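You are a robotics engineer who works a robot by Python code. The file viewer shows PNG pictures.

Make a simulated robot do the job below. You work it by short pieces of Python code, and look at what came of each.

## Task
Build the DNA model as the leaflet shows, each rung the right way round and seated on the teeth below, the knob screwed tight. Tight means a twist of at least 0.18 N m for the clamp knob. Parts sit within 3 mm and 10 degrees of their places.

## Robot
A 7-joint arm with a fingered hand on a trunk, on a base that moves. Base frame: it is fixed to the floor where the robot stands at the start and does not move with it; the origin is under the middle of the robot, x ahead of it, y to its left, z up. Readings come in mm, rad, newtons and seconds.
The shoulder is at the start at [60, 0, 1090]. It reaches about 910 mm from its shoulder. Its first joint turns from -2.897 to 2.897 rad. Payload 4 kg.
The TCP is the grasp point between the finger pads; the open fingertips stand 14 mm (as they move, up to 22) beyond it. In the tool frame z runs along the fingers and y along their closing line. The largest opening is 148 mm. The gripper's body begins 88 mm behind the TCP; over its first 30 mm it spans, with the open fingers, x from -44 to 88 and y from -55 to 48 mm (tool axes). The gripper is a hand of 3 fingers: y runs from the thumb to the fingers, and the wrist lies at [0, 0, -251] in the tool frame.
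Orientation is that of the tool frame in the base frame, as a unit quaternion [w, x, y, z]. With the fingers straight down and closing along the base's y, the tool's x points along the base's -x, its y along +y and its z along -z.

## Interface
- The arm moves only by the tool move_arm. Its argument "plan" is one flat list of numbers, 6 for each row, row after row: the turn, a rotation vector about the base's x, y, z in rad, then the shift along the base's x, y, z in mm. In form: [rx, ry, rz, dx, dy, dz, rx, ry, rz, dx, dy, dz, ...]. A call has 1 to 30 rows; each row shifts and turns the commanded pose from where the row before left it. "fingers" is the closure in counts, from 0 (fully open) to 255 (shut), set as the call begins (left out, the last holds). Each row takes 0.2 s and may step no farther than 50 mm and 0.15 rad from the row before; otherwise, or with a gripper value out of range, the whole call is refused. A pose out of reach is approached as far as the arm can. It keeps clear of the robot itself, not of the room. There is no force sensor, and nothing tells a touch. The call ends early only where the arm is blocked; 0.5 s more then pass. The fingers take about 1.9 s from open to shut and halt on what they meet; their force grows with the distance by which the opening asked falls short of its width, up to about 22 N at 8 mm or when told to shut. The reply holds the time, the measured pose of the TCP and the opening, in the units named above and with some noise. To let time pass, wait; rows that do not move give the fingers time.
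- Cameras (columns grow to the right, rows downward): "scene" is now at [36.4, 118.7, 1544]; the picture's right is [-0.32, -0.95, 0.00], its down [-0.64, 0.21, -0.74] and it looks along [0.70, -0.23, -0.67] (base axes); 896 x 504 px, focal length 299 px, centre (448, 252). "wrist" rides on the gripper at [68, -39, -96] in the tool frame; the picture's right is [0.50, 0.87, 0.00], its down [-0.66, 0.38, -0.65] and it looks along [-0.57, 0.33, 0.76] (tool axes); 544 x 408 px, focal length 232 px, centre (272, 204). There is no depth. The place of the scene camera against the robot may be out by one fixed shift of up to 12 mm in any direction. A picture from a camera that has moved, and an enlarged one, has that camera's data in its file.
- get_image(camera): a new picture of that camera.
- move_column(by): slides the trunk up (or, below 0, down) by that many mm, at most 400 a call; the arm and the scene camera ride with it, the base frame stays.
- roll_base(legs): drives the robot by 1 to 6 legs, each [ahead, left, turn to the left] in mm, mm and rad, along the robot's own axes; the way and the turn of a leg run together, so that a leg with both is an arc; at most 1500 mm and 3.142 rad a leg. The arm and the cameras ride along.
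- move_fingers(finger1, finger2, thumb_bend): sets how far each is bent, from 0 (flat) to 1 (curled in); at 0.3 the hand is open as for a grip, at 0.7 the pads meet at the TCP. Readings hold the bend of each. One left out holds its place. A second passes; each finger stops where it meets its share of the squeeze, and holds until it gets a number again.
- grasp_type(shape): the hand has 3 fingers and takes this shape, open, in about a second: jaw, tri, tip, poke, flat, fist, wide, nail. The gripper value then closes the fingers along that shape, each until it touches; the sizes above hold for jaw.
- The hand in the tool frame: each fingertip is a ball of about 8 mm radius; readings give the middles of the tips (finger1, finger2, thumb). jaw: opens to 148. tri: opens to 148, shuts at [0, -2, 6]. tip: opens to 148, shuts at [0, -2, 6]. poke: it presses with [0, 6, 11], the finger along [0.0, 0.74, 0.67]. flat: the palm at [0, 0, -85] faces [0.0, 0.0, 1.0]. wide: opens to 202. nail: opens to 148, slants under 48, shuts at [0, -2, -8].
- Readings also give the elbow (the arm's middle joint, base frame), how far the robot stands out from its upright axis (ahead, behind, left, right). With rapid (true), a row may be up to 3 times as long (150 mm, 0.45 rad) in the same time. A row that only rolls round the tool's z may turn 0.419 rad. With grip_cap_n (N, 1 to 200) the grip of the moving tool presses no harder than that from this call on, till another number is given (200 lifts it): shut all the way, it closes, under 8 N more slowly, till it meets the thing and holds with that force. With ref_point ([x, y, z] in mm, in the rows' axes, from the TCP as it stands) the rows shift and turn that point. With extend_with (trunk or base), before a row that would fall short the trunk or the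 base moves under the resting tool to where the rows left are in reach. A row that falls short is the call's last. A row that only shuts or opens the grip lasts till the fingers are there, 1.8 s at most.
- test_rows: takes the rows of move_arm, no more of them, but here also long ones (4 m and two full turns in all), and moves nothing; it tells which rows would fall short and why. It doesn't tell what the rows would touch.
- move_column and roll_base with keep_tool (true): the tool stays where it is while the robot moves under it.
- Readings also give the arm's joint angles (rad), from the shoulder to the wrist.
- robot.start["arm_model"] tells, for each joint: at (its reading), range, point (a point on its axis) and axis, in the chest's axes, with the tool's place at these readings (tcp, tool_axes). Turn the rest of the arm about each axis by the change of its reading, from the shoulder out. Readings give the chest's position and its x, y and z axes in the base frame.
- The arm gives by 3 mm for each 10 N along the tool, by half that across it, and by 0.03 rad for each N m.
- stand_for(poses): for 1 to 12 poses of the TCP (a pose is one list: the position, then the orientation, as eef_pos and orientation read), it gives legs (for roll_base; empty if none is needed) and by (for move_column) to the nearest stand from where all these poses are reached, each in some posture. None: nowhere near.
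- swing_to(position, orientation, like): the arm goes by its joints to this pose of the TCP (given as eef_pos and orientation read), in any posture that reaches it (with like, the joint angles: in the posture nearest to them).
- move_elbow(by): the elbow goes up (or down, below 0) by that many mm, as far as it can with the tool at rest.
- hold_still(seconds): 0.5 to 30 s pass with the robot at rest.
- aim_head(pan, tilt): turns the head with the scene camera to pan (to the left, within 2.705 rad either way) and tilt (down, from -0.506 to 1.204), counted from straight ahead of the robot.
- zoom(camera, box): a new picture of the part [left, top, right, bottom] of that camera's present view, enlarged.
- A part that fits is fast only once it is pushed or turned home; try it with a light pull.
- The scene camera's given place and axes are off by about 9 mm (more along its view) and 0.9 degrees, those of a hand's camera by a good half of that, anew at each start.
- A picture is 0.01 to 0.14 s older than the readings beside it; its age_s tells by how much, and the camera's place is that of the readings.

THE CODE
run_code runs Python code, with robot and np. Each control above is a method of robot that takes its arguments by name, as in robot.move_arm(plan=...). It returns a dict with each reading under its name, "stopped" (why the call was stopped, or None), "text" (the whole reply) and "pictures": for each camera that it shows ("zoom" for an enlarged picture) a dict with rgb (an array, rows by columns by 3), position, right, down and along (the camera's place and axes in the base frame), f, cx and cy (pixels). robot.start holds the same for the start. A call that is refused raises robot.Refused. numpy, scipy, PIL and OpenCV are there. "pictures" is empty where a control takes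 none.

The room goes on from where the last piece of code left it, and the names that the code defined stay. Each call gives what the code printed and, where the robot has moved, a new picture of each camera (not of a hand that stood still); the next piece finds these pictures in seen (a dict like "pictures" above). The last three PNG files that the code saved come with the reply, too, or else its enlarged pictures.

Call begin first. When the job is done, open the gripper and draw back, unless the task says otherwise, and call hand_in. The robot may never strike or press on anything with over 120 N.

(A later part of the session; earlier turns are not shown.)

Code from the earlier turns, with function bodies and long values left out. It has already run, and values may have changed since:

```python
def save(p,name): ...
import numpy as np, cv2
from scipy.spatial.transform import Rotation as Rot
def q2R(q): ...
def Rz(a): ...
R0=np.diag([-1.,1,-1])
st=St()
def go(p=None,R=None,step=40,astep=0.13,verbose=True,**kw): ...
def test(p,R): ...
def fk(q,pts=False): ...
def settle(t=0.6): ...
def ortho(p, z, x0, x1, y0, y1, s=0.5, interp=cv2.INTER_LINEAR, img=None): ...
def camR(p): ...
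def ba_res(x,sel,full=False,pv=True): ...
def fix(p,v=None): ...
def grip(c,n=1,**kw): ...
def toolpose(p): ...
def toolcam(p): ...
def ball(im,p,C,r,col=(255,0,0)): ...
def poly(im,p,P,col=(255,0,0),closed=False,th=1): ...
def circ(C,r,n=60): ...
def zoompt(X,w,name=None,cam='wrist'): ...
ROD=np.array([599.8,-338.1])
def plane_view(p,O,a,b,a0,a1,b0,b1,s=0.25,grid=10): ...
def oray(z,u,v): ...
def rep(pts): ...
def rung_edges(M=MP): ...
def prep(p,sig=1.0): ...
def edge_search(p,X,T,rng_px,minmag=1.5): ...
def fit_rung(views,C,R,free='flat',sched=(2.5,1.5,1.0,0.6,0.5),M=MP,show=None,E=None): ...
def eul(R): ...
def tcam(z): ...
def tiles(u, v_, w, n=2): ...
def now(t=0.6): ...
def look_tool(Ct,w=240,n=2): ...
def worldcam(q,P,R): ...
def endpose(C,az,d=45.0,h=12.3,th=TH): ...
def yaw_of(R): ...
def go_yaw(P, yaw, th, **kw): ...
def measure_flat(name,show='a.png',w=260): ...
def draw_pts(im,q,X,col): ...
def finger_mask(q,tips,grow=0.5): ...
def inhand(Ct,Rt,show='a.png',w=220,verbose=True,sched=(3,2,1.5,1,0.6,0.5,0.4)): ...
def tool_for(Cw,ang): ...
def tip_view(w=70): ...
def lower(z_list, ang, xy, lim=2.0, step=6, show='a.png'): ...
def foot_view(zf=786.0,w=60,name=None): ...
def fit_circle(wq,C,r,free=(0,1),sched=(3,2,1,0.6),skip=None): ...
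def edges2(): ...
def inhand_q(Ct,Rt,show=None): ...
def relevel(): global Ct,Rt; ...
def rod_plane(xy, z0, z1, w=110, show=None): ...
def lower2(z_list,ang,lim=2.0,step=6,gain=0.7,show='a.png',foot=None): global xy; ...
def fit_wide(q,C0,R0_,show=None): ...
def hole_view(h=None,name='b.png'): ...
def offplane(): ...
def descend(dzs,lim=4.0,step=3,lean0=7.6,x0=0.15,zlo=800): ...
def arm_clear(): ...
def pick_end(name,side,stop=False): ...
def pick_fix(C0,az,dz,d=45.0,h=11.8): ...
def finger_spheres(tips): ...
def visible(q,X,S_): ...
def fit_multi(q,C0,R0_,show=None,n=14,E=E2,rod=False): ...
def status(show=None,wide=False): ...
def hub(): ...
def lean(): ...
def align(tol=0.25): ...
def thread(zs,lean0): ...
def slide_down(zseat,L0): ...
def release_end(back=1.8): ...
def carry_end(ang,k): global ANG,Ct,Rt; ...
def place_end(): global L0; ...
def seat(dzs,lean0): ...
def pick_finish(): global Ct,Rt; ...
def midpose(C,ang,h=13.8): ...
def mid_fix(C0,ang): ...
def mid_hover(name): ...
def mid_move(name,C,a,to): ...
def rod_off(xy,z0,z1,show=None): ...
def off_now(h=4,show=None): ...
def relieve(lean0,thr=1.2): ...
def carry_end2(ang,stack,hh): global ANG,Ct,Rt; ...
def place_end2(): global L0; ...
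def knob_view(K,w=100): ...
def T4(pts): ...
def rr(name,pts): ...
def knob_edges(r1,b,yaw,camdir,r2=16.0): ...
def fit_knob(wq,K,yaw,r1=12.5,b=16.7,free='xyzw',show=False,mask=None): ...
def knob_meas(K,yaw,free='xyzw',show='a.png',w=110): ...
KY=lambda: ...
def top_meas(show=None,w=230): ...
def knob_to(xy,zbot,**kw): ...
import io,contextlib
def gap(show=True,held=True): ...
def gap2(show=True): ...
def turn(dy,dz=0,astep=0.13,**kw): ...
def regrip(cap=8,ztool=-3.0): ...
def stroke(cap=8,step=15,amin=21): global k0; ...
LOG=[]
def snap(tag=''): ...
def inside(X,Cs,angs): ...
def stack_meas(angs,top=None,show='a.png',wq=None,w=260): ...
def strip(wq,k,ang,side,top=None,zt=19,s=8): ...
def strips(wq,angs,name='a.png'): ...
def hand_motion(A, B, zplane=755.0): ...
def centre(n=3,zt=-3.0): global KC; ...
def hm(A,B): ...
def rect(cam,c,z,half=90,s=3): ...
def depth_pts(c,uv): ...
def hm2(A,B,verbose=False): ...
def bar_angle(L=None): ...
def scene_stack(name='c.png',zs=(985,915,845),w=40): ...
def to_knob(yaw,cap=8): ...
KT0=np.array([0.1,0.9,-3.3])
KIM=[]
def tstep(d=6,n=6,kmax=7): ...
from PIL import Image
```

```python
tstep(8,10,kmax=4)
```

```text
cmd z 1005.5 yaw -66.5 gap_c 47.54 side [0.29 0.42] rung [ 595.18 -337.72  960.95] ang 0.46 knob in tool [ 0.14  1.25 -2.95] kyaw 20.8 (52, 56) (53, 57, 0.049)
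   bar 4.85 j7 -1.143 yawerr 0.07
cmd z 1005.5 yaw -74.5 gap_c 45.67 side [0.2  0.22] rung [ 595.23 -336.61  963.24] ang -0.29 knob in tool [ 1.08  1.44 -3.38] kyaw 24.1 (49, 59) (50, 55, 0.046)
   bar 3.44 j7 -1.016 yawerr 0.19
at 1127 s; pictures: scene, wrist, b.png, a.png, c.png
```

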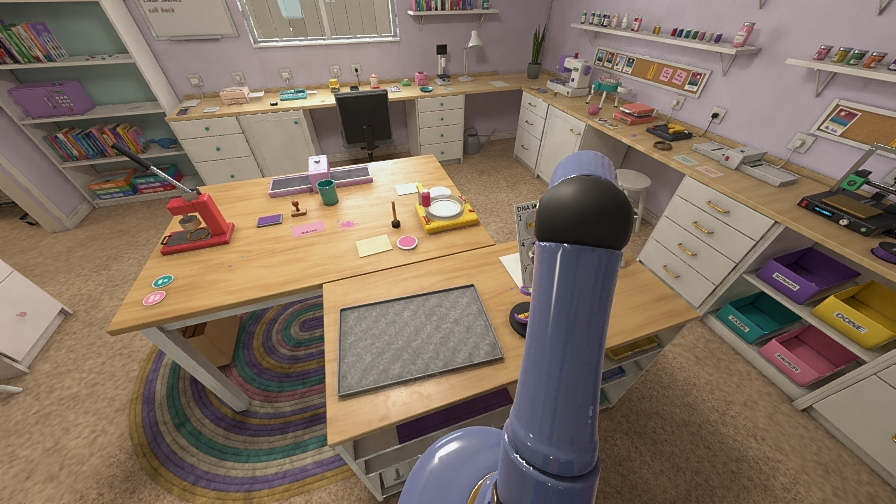

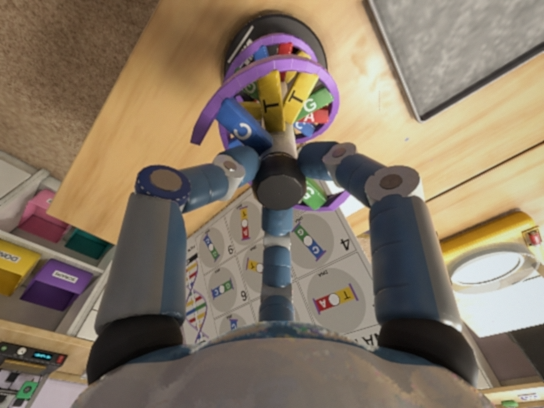

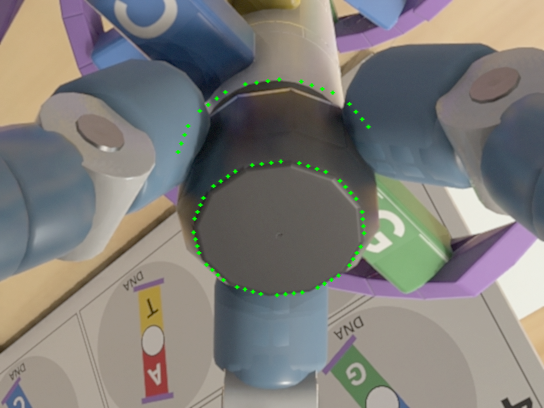

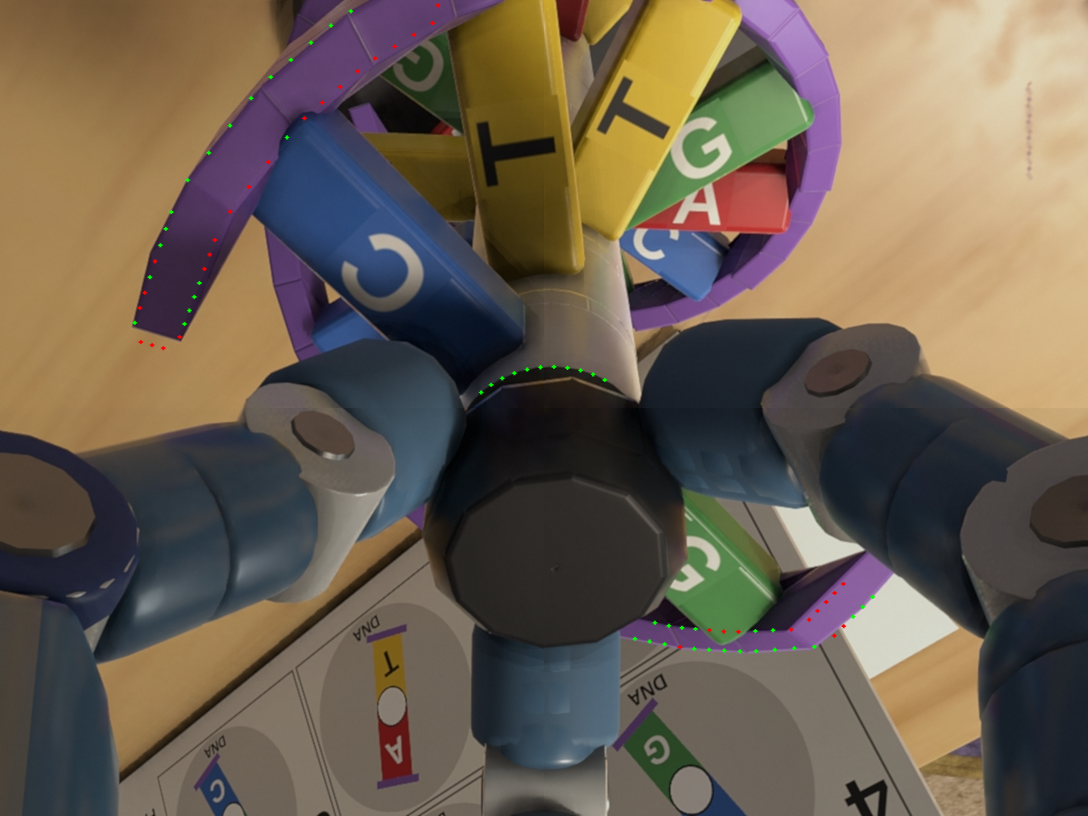

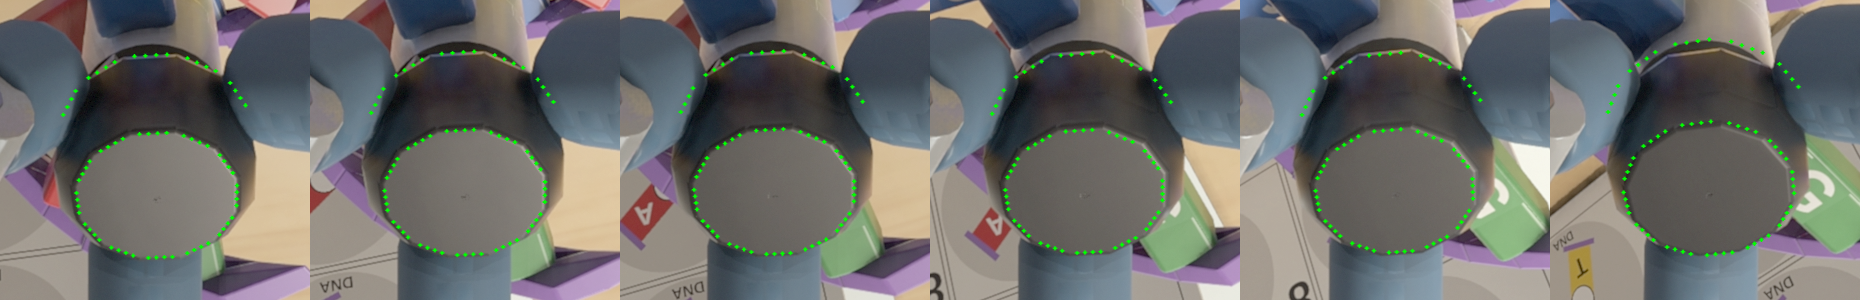

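```python
snap('held');snap('held')
r=grip(175,n=4); r=settle(0.6); st.tips=np.array(r['fingertips'],float)
snap('released');snap('released')
for i,j in((-4,-3),(-3,-2),(-4,-1)):
    hand_motion(LOG[i],LOG[j]);hm2(LOG[i],LOG[j],True)
Ra=fk(LOG[-3]['j'])[1];Rb=fk(LOG[-2]['j'])[1];print('fk turn mrad',(Rot.from_matrix(Rb@Ra.T).as_rotvec()*1000).round(2),(fk(LOG[-2]['j'])[0]-fk(LOG[-3]['j'])[0]).round(2))
gap2();print(bar_angle())
```

```text
held -74.5 j [ 0.463  0.564 -0.255  1.446  0.153  1.147 -1.016] tips [[19.0, 11.0, 7.1], [-18.2, 11.0, 6.3], [0.0, -20.4, 6.0]]
held -74.5 j [ 0.463  0.564 -0.255  1.445  0.152  1.147 -1.016] tips [[18.6, 11.0, 7.1], [-18.2, 11.0, 6.3], [0.0, -20.4, 6.0]]
released -74.5 j [ 0.461  0.567 -0.257  1.445  0.154  1.145 -1.011] tips [[27.0, 16.0, 6.9], [-26.8, 16.0, 5.0], [-0.4, -32.4, 6.5]]
released -74.5 j [ 0.461  0.566 -0.257  1.445  0.154  1.145 -1.011] tips [[27.0, 16.0, 6.9], [-26.8, 16.0, 5.0], [-0.4, -32.4, 6.5]]
n 115 turn mrad [-0.03  0.63  0.65] shift [0.36 0.21 0.14] res 0.293
yaw -74.5->-74.5 n 224 turn mrad [-0.64  0.58  0.52] shift [0.14 0.22 0.22] res 0.035
n 209 turn mrad [-1.81 -0.3  -5.92] shift [ 0.44 -0.19 -1.13] res 0.214
yaw -74.5->-74.5 n 227 turn mrad [-1.92 -1.78 -5.97] shift [-0.25 -0.28 -0.74] res 0.053
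n 59 turn mrad [-1.15 -0.35 -4.81] shift [-0.18  0.05 -0.94] res 0.25
yaw -74.5->-74.5 n 218 turn mrad [-1.52 -0.49 -4.94] shift [ 0.22 -0.37 -0.73] res 0.063
fk turn mrad [ 0.4   0.46 -5.51] [ 0.51  0.16 -1.43]
cmd z 1005.5 yaw -74.5 gap_c 46.74 side [0.5  0.55] rung [ 594.89 -336.8   962.88] ang 0.29 knob in tool [ 1.23  1.44 -4.08] kyaw 25.3 (52, 66) (51, 60, 0.087)
3.754375292779171
at 1137 s; pictures: scene, wrist, b.png, a.png
```

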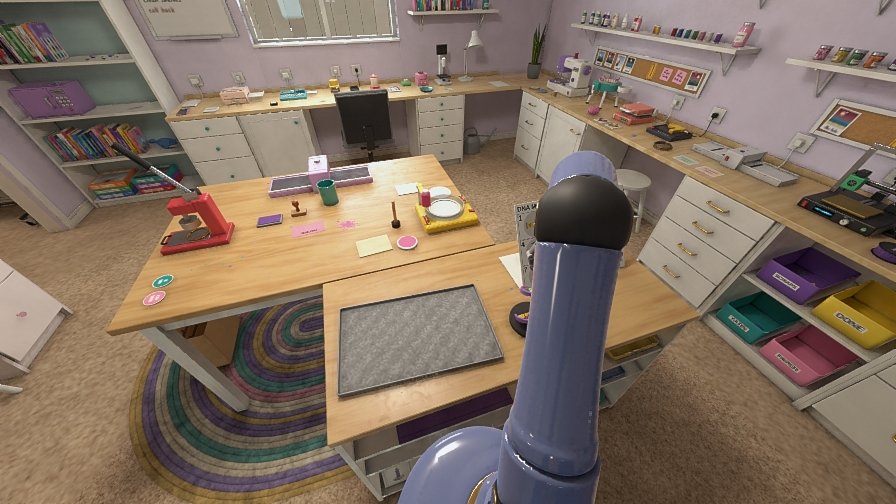

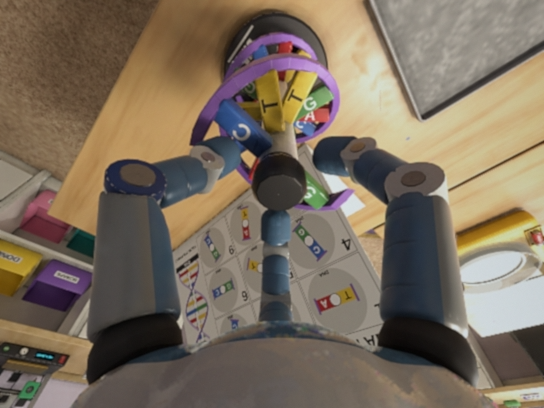

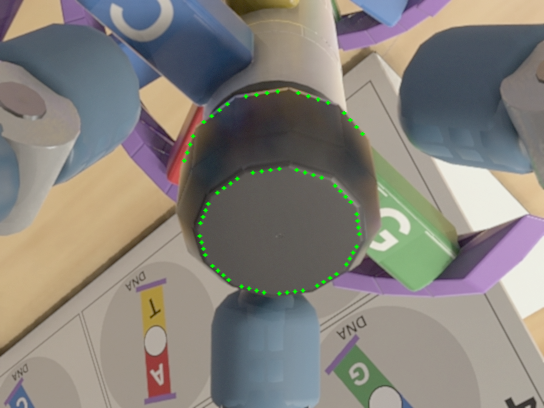

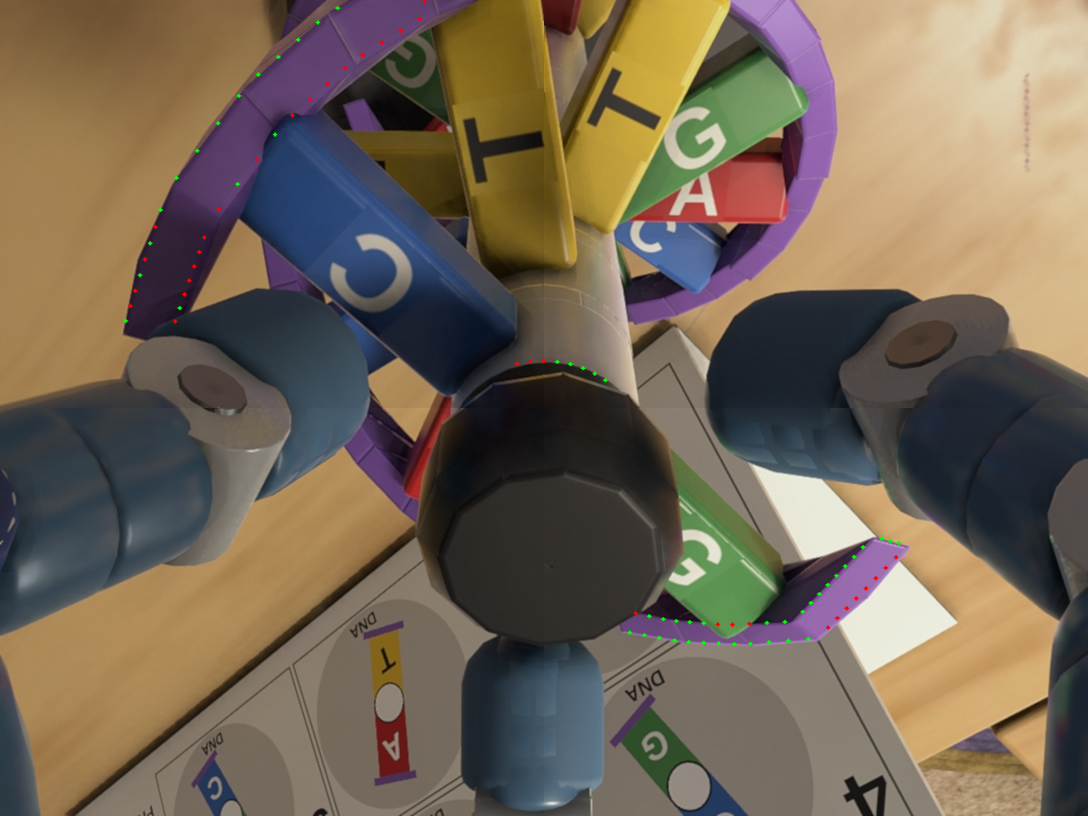

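```python
st.KNOBYAW=st.kyaw+st.yaw;print('knob yaw',st.KNOBYAW%30)
go(st.p+[0,0,1.0],verbose=False)
turn(40.3,0,verbose=False);st.kyaw=st.KNOBYAW-st.yaw
centre(4,zt=-3.5)
print('knob yaw',(st.kyaw+st.yaw)%30,'bar',bar_angle())
r=grip(255,n=4,grip_cap_n=13); r=settle(0.6); st.tips=np.array(r['fingertips'],float)
gap2(False);snap('grip13')
go(st.p+[0,0,-3.0],verbose=False);gap2(False);snap('pressed');hm2(LOG[-2],LOG[-1],True)
def jl():
    L=LOG[-1];return Rot.from_matrix(fk(L['j'])[1]@L['R'].T).as_rotvec()[2]*1000
print('lag',jl())
for i in range(4):
    turn(-3,0,astep=0.02,verbose=False); g,a=gap2(); b=bar_angle(); snap()
    print('   knob abs %.1f'%((st.kyaw+st.yaw)%30),'bar',b,'lag %.1f'%jl())
    if b is not None and b<2: break
```

```text
knob yaw 10.833855865363475
cmd z 1006.5 yaw -34.2 gap_c 47.02 side [0.01 0.66] rung [ 595.24 -335.74  962.11] ang -0.21 knob in tool [ 1.37  2.93 -2.59] kyaw 15.7 (39, 68) (49, 59, 0.063)
off [1.01 1.78 0.93]
cmd z 1005.6 yaw -34.2 gap_c 46.95 side [0.03 0.6 ] rung [ 595.32 -336.32  961.39] ang -0.09 knob in tool [-0.07  0.68 -2.73] kyaw 14.7 (50, 65) (53, 56, 0.096)
off [-0.39 -0.43  0.72]
cmd z 1004.9 yaw -34.2 gap_c 46.99 side [0.02 0.62] rung [ 595.68 -335.92  961.9 ] ang -0.09 knob in tool [ 0.25  1.65 -4.  ] kyaw 14.8 (52, 65) (50, 54, 0.077)
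off [-0.07  0.53 -0.51]
cmd z 1005.4 yaw -34.2 gap_c 47.00 side [0.02 0.62] rung [ 595.91 -335.51  961.66] ang -0.08 knob in tool [ 0.37  1.59 -3.26] kyaw 14.7 (51, 65) (52, 55, 0.083)
off [0.04 0.47 0.24]
knob yaw 10.51724883739498 bar 3.803843830004179
cmd z 1005.2 yaw -34.2 gap_c 47.02 side [0.03 0.61] rung [ 596.15 -335.93  961.82] ang 0.08 knob in tool [-0.11  0.9  -3.68] kyaw 15.3 (53, 60) (49, 53, 0.07)
grip13 -34.2 j [ 0.564  0.56  -0.101  1.44   0.063  1.145 -1.644] tips [[18.6, 11.4, 6.2], [-17.8, 10.1, 4.9], [-0.5, -21.0, 5.0]]
cmd z 1002.2 yaw -34.2 gap_c 47.17 side [0.03 0.68] rung [ 596.11 -335.95  959.48] ang 0.42 knob in tool [-0.05  0.93 -4.48] kyaw 15.6 (53, 60) (43, 47, 0.084)
pressed -34.2 j [ 0.564  0.56  -0.101  1.442  0.063  1.141 -1.644] tips [[17.5, 10.0, 5.4], [-17.6, 10.2, 5.2], [0.8, -20.0, 5.9]]
yaw -34.2->-34.2 n 397 turn mrad [ 0.47 -0.07 -0.15] shift [ 0.19 -0.15  1.96] res 0.033
lag -5.82335250130064
cmd z 1002.2 yaw -37.2 gap_c 47.21 side [0.05 0.57] rung [ 595.9  -335.64  959.62] ang 0.29 knob in tool [ 0.22  0.98 -4.67] kyaw 18.2 (53, 60) (41, 43, 0.065)
 -37.2 j [ 0.555  0.56  -0.112  1.443  0.066  1.138 -1.599] tips [[18.8, 10.2, 5.9], [-17.2, 11.0, 5.3], [0.8, -20.0, 5.9]]
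   knob abs 11.0 bar 3.819444183615962 lag -0.1
cmd z 1002.2 yaw -40.2 gap_c 47.16 side [0.11 0.73] rung [ 595.9  -335.98  959.51] ang -1.54 knob in tool [ 0.07  0.87 -4.52] kyaw 18.9 (52, 59) (35, 37, 0.061)
 -40.2 j [ 0.549  0.56  -0.122  1.443  0.073  1.138 -1.553] tips [[17.9, 9.9, 6.0], [-17.1, 9.9, 5.8], [-0.3, -20.8, 5.9]]
   knob abs 8.7 bar 3.3683624844169096 lag 0.6
cmd z 1002.2 yaw -43.2 gap_c 46.82 side [0. 0.] rung [ 595.79 -335.2   960.33] ang -1.94 knob in tool [ 0.26  0.76 -4.99] kyaw 15.9 (53, 57) (34, 38, 0.066)
 -43.2 j [ 0.541  0.56  -0.133  1.445  0.079  1.139 -1.503] tips [[18.3, 11.5, 5.9], [-18.9, 10.4, 4.7], [-0.3, -20.7, 6.3]]
   knob abs 2.7 bar None lag -0.7
cmd z 1002.2 yaw -46.2 gap_c 47.36 side [0.15 0.6 ] rung [ 595.78 -335.45  959.43] ang -1.98 knob in tool [ 0.41  1.1  -4.63] kyaw 19.1 (53, 57) (36, 36, 0.039)
 -46.2 j [ 0.536  0.561 -0.142  1.443  0.086  1.141 -1.458] tips [[18.5, 11.0, 5.8], [-17.1, 10.1, 4.8], [0.2, -20.6, 5.3]]
   knob abs 2.9 bar 3.4707225724468325 lag 1.2
at 1162 s; pictures: scene, wrist, b.png, a.png
```

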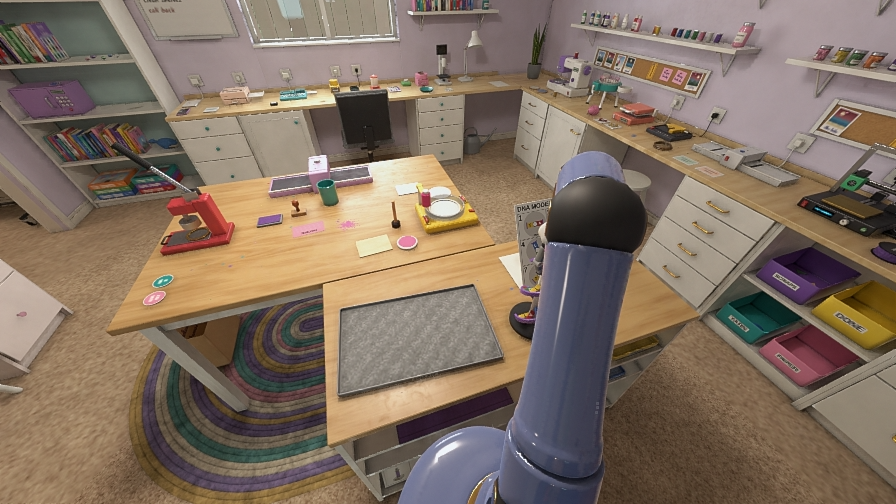

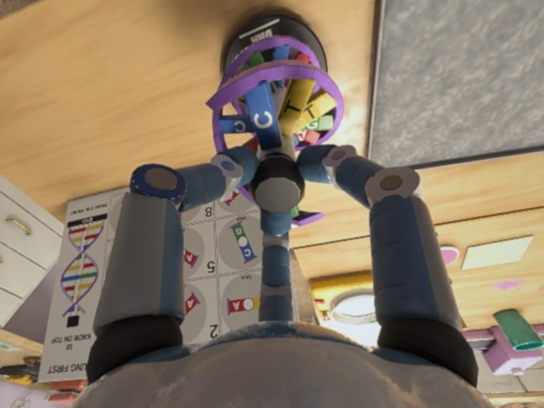

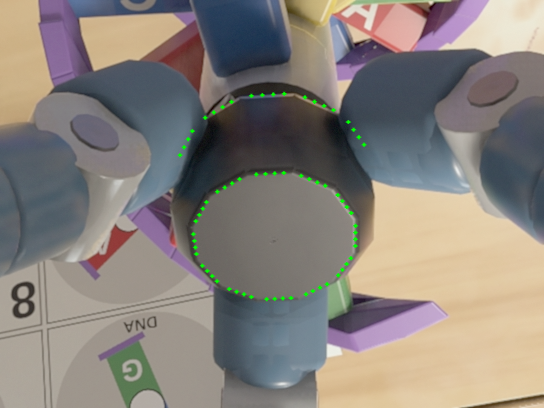

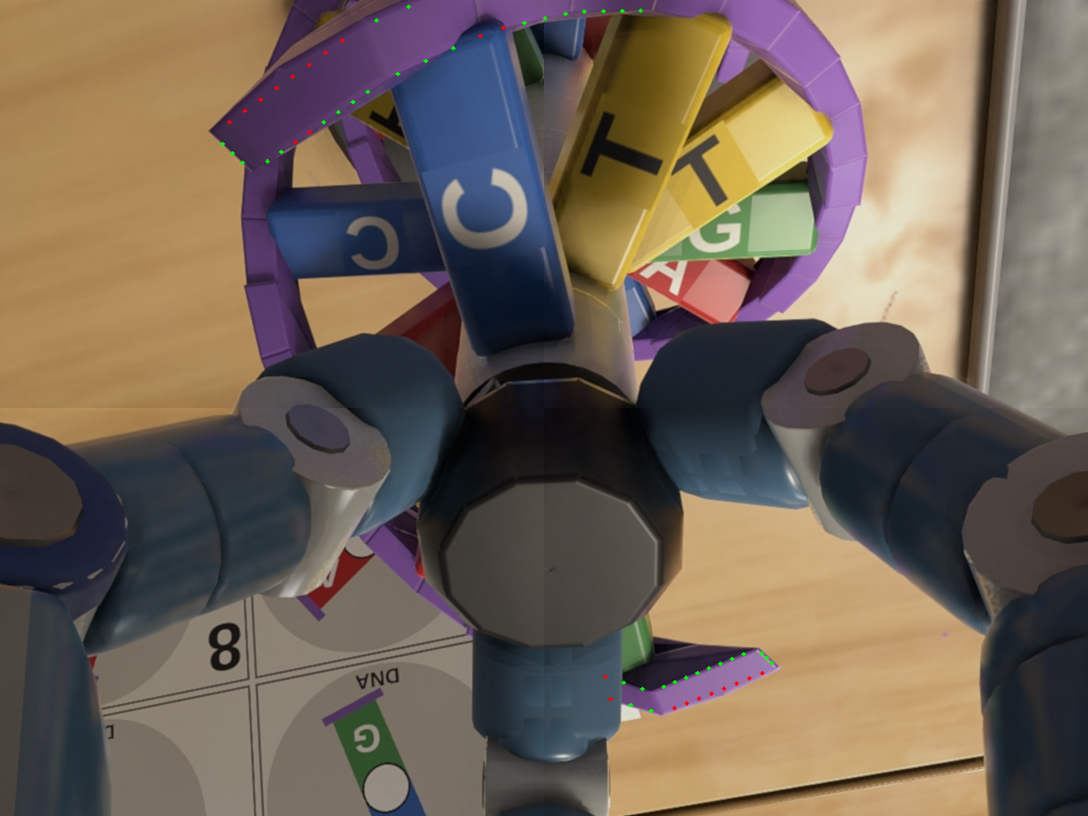

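```python
for i in range(8):
    turn(-5,0,astep=0.03,verbose=False); g,a=gap2(); b=bar_angle(); snap()
    print('   knob abs %.1f'%((st.kyaw+st.yaw)%30),'bar',b,'lag %.1f'%jl())
    if (b is not None and b<1.5) or jl()>6 or (st.kyaw%30>25): break
```

```text
cmd z 1002.2 yaw -51.2 gap_c 46.94 side [0.01 0.03] rung [ 595.52 -335.39  960.64] ang -1.62 knob in tool [ 0.27  0.44 -5.42] kyaw 16.7 (56, 58) (40, 43, 0.084)
 -51.2 j [ 0.524  0.56  -0.159  1.447  0.095  1.138 -1.377] tips [[17.8, 11.3, 5.6], [-17.8, 10.1, 4.5], [-0.1, -21.4, 5.3]]
   knob abs 25.5 bar 3.3750257135784434 lag 1.0
cmd z 1002.2 yaw -56.2 gap_c 47.42 side [-0.04 -0.08] rung [ 595.54 -334.98  960.79] ang -1.03 knob in tool [ 0.49  0.57 -6.05] kyaw 17.7 (41, 58) (38, 43, 0.072)
 -56.2 j [ 0.51   0.562 -0.179  1.447  0.105  1.138 -1.292] tips [[17.8, 11.3, 5.6], [-17.8, 10.1, 4.5], [-0.2, -20.0, 5.4]]
   knob abs 21.5 bar 3.6690238747014794 lag -4.0
cmd z 1002.2 yaw -61.2 gap_c 47.04 side [-0.13 -0.22] rung [ 595.27 -335.02  960.77] ang -1.21 knob in tool [ 0.48  0.14 -5.66] kyaw 17.8 (55, 59) (41, 47, 0.06)
 -61.2 j [ 0.499  0.565 -0.194  1.443  0.117  1.141 -1.215] tips [[17.8, 9.7, 6.4], [-16.5, 10.2, 5.1], [0.5, -21.1, 6.0]]
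   knob abs 16.6 bar 3.6959360294702734 lag 0.3
cmd z 1002.2 yaw -66.2 gap_c 47.40 side [0.16 0.23] rung [ 595.51 -335.67  959.98] ang -1.91 knob in tool [ 0.01  0.51 -5.23] kyaw 18.5 (49, 58) (50, 55, 0.046)
 -66.2 j [ 0.488  0.565 -0.211  1.445  0.126  1.143 -1.139] tips [[18.0, 10.1, 6.6], [-16.5, 10.2, 5.1], [0.1, -20.6, 5.5]]
   knob abs 12.3 bar 3.175300132841506 lag 4.2
cmd z 1002.2 yaw -71.2 gap_c 48.05 side [0.22 0.27] rung [ 595.   -335.45  959.86] ang -2.93 knob in tool [ 0.37  0.18 -5.76] kyaw 19.7 (51, 59) (47, 49, 0.05)
 -71.2 j [ 0.478  0.565 -0.229  1.447  0.138  1.141 -1.059] tips [[17.2, 10.0, 6.5], [-16.5, 10.2, 5.1], [0.1, -21.7, 5.0]]
   knob abs 8.5 bar 3.341679709402749 lag 1.1
cmd z 1002.2 yaw -76.2 gap_c 48.05 side [0.56 0.57] rung [ 595.03 -335.47  959.66] ang -3.32 knob in tool [ 0.5   0.58 -5.55] kyaw 20.9 (46, 58) (54, 61, 0.065)
 -76.2 j [ 0.466  0.565 -0.246  1.449  0.148  1.14  -0.983] tips [[18.2, 9.9, 5.9], [-16.7, 10.5, 5.0], [0.7, -21.3, 6.5]]
   knob abs 4.7 bar 3.098773049322023 lag 5.6
cmd z 1002.2 yaw -81.2 gap_c 48.17 side [0.54 0.46] rung [ 595.26 -334.89  959.63] ang -3.40 knob in tool [ 0.91  0.82 -5.64] kyaw 26.0 (39, 58) (58, 63, 0.077)
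 -81.2 j [ 0.454  0.567 -0.264  1.449  0.155  1.14  -0.904] tips [[19.2, 9.7, 6.7], [-17.9, 11.0, 4.9], [-0.0, -20.6, 5.6]]
   knob abs 4.8 bar 2.9992560332621436 lag 7.8
at 1184 s; pictures: scene, wrist, b.png, a.png
```

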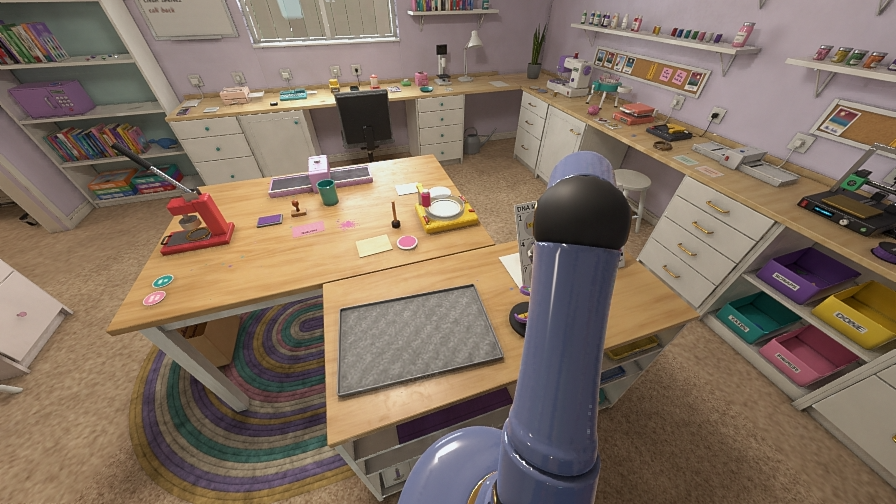

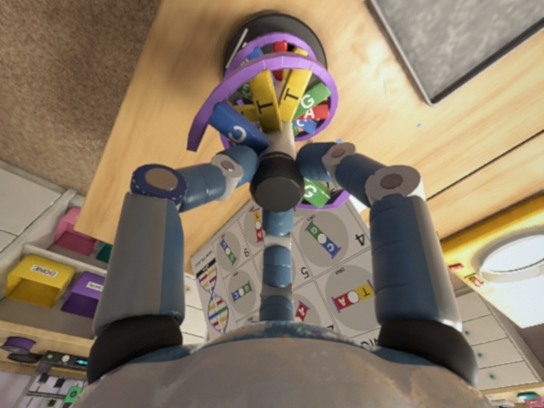

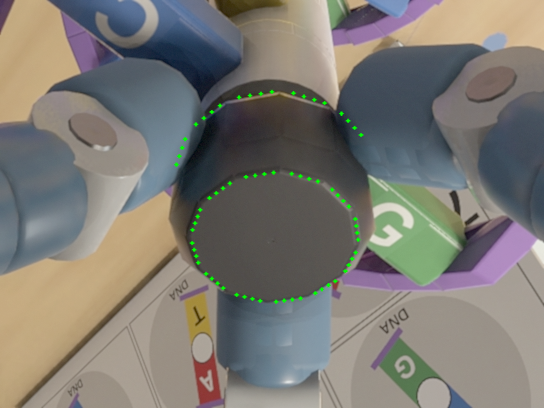

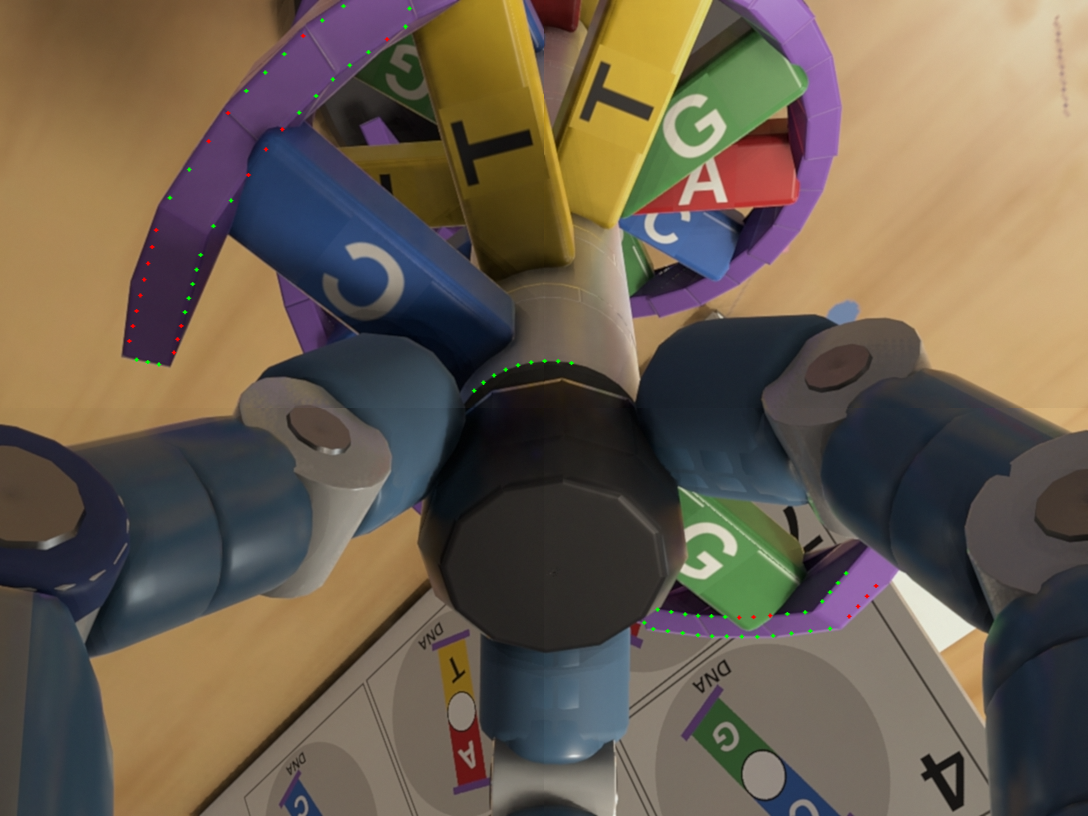

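```python
snap('held')
r=grip(175,n=4); r=settle(0.6); st.tips=np.array(r['fingertips'],float)
snap('released');snap('released')
for i,j in((-4,-2),(-3,-2),(-3,-1)): hm2(LOG[i],LOG[j],True)
Ra=fk(LOG[-3]['j'])[1];Rb=fk(LOG[-2]['j'])[1];print('fk turn mrad',(Rot.from_matrix(Rb@Ra.T).as_rotvec()*1000).round(2),(fk(LOG[-2]['j'])[0]-fk(LOG[-3]['j'])[0]).round(2))
go(st.p+[0,0,3],verbose=False)
gap2();print(bar_angle(),'knob abs %.1f'%((st.kyaw+st.yaw)%30))
st.KNOBYAW=st.kyaw+st.yaw
```

```text
held -81.2 j [ 0.454  0.567 -0.262  1.45   0.156  1.139 -0.906] tips [[19.2, 9.7, 6.7], [-17.9, 11.0, 4.9], [-0.1, -20.8, 5.8]]
released -81.2 j [ 0.452  0.569 -0.265  1.452  0.159  1.136 -0.892] tips [[28.3, 15.2, 5.9], [-26.8, 16.0, 5.6], [-0.1, -30.9, 6.2]]
released -81.2 j [ 0.452  0.569 -0.265  1.452  0.159  1.136 -0.892] tips [[28.3, 15.2, 5.9], [-26.8, 16.0, 5.6], [-0.1, -30.9, 6.2]]
yaw -81.2->-81.2 n 148 turn mrad [  1.76  -0.55 -13.62] shift [ 0.2  -0.06 -1.7 ] res 0.068
yaw -81.2->-81.2 n 153 turn mrad [  1.42  -1.45 -14.93] shift [-0.03  0.09 -1.83] res 0.08
yaw -81.2->-81.2 n 149 turn mrad [  1.26   0.76 -14.3 ] shift [ 0.36 -0.08 -1.1 ] res 0.071
fk turn mrad [  0.72  -0.48 -16.2 ] [ 0.15  0.09 -1.48]
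cmd z 1005.2 yaw -81.2 gap_c 48.51 side [0.17 0.15] rung [ 594.94 -335.01  961.86] ang -1.17 knob in tool [ 0.57  0.08 -5.21] kyaw 28.7 (45, 64) (67, 72, 0.065)
3.8088282586518476 knob abs 7.5
at 1192 s; pictures: scene, wrist, b.png, a.png
```

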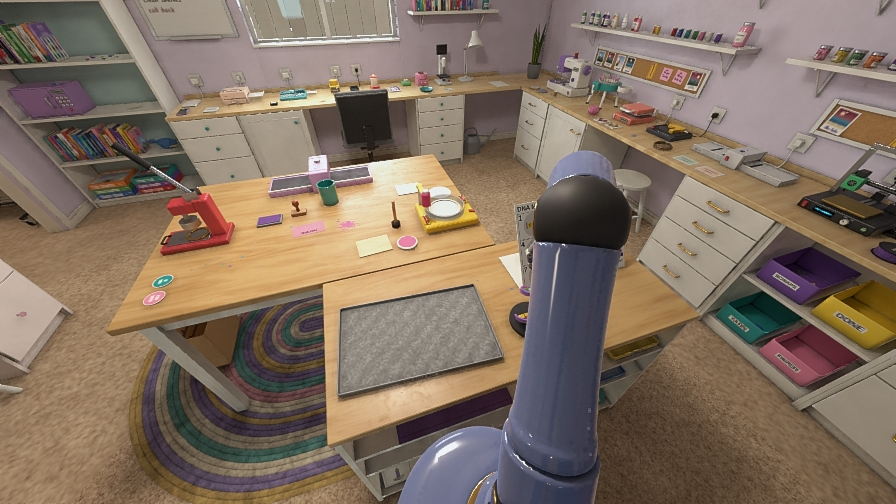

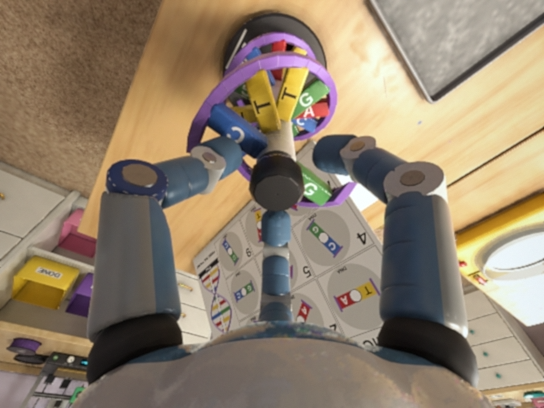

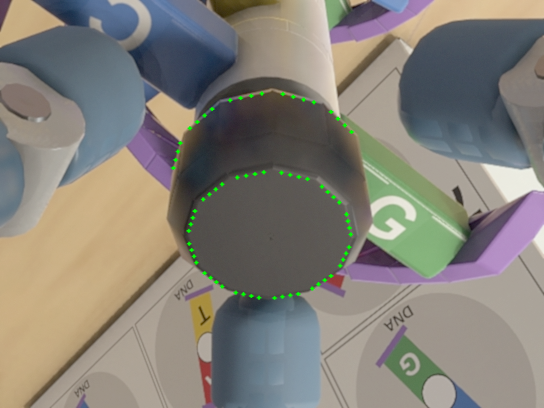

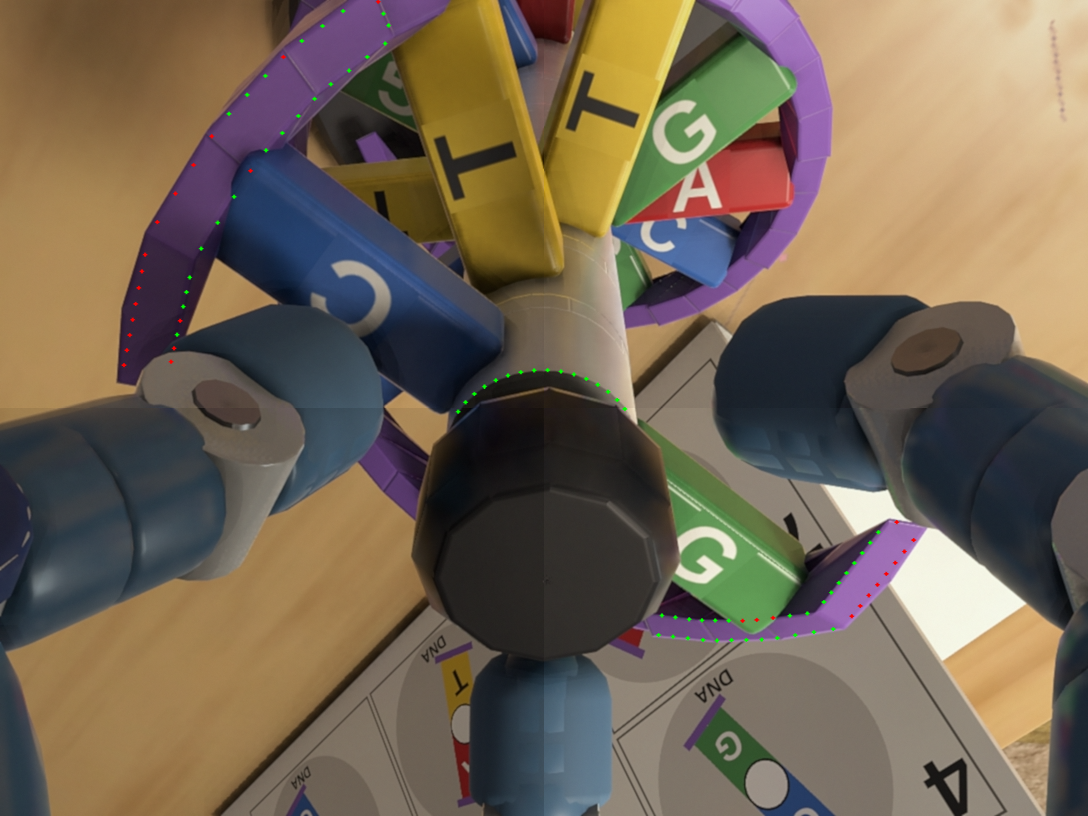

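```python
go(st.p+[0,0,3],verbose=False)
turn(80,0,verbose=False);st.kyaw=st.KNOBYAW-st.yaw
gap2(False);print('knob abs %.1f'%((st.kyaw+st.yaw)%30),'bar',bar_angle())
r=grip(181,n=3);st.tips=np.array(r['fingertips'],float);print(st.tips)
gap2()
q=look_tool(st.R.T@(st.top+[0,0,-40]-st.p),260,3);q.pop('mask');wq4=worldcam(q,st.p.copy(),st.R.copy());save(wq4,'c.png')
```

```text
cmd z 1008.2 yaw -1.2 gap_c 47.58 side [ 0.06 -0.09] rung [ 594.64 -334.5   962.58] ang -0.99 knob in tool [ 1.42  1.49 -2.  ] kyaw 8.9 (40, 65) (62, 71, 0.148)
knob abs 7.7 bar None
[[ 25.   14.4   6.3]
 [-26.1  13.7   6.5]
 [  0.4 -29.1   6.4]]
cmd z 1008.2 yaw -1.2 gap_c 47.81 side [ 0.12 -0.19] rung [ 594.06 -334.72  963.38] ang -0.60 knob in tool [ 1.93  1.15 -3.03] kyaw 9.7 (38, 66) (58, 65, 0.064)
at 1198 s; pictures: scene, wrist, b.png, a.png, c.png
```

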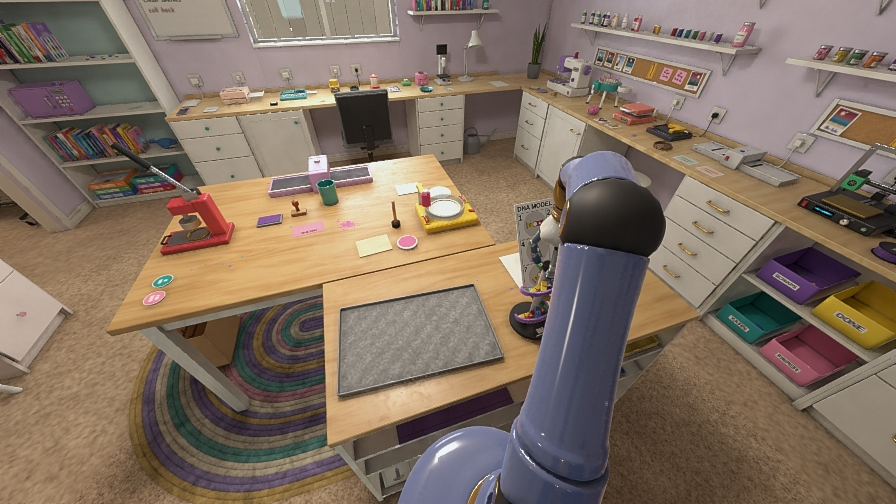

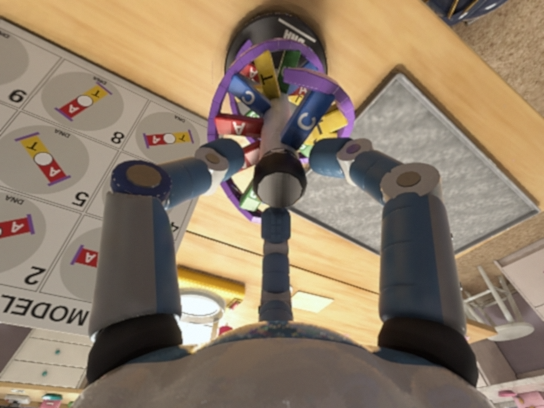

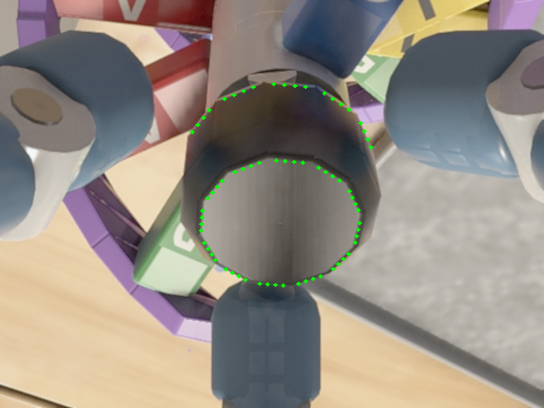

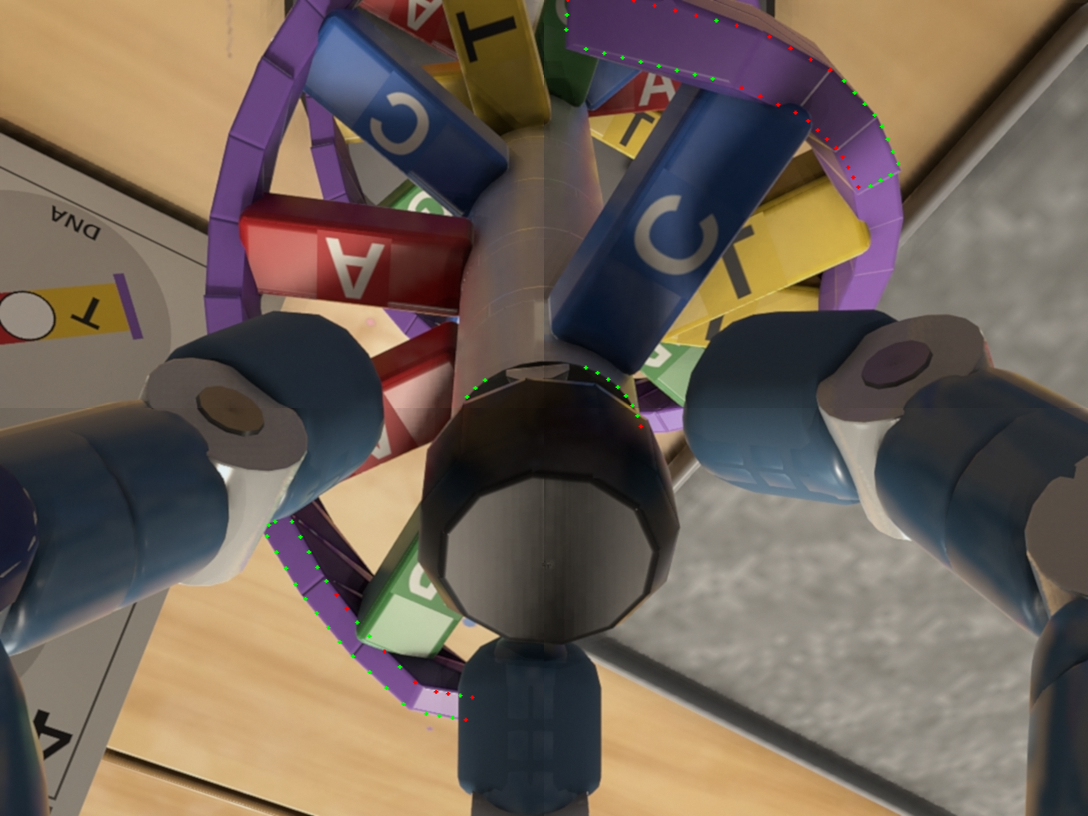

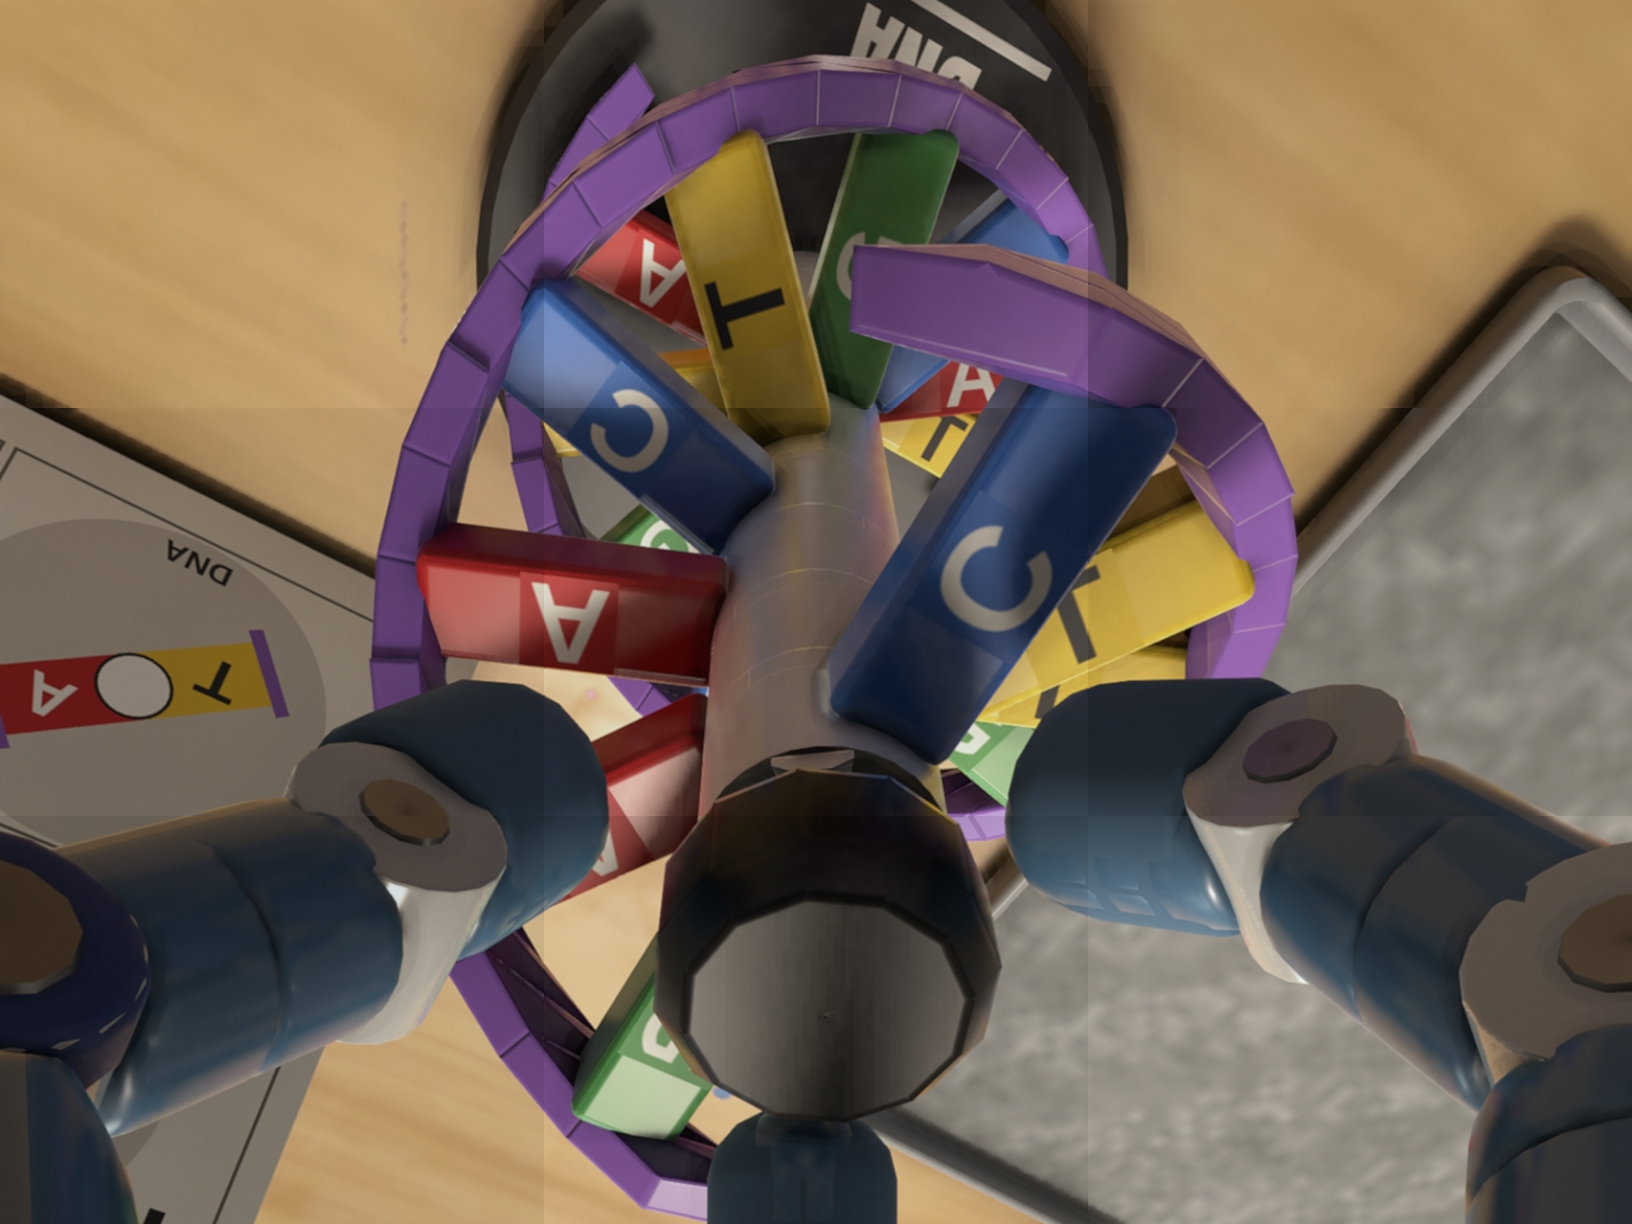

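```python
st.top=np.array([594.35,-334.6,963.0]);st.topang=-0.9
def setK():
    global KT0
    KT0=st.R.T@(st.top+[0,0,47.3]-st.p);st.Kt=KT0.copy()
st.yaw=-0.9;R=Rz(st.yaw)@R0
go(st.top+R[:,1]*0.8+[0,0,34],R,step=8,verbose=False);setK();gap2(False)
go(st.top+R[:,1]*1.8+[0,0,19.0],R,step=6,verbose=False);setK();gap2()
print('rung in tool',(st.R.T@(st.top-st.p)).round(2),st.last['fingertips'])
```

```text
cmd z 997.0 yaw -0.9 gap_c 47.46 side [-0.04  0.07] rung [ 594.22 -334.33  961.88] ang -1.18 knob in tool [  0.17  -0.47 -12.34] kyaw 8.5 (48, 68) (59, 67, 0.138)
cmd z 980.9 yaw -0.9 gap_c 47.60 side [ 0.09 -0.16] rung [ 594.55 -334.54  959.77] ang -0.88 knob in tool [ -0.43  -2.16 -26.48] kyaw 8.5 (62, 68) (66, 72, 0.09)
rung in tool [-0.33 -2.   21.12] [[24.4, 15.1, 5.7], [-22.4, 15.3, 7.1], [0.4, -29.1, 6.4]]
at 1200 s; pictures: scene, wrist, b.png, a.png
```

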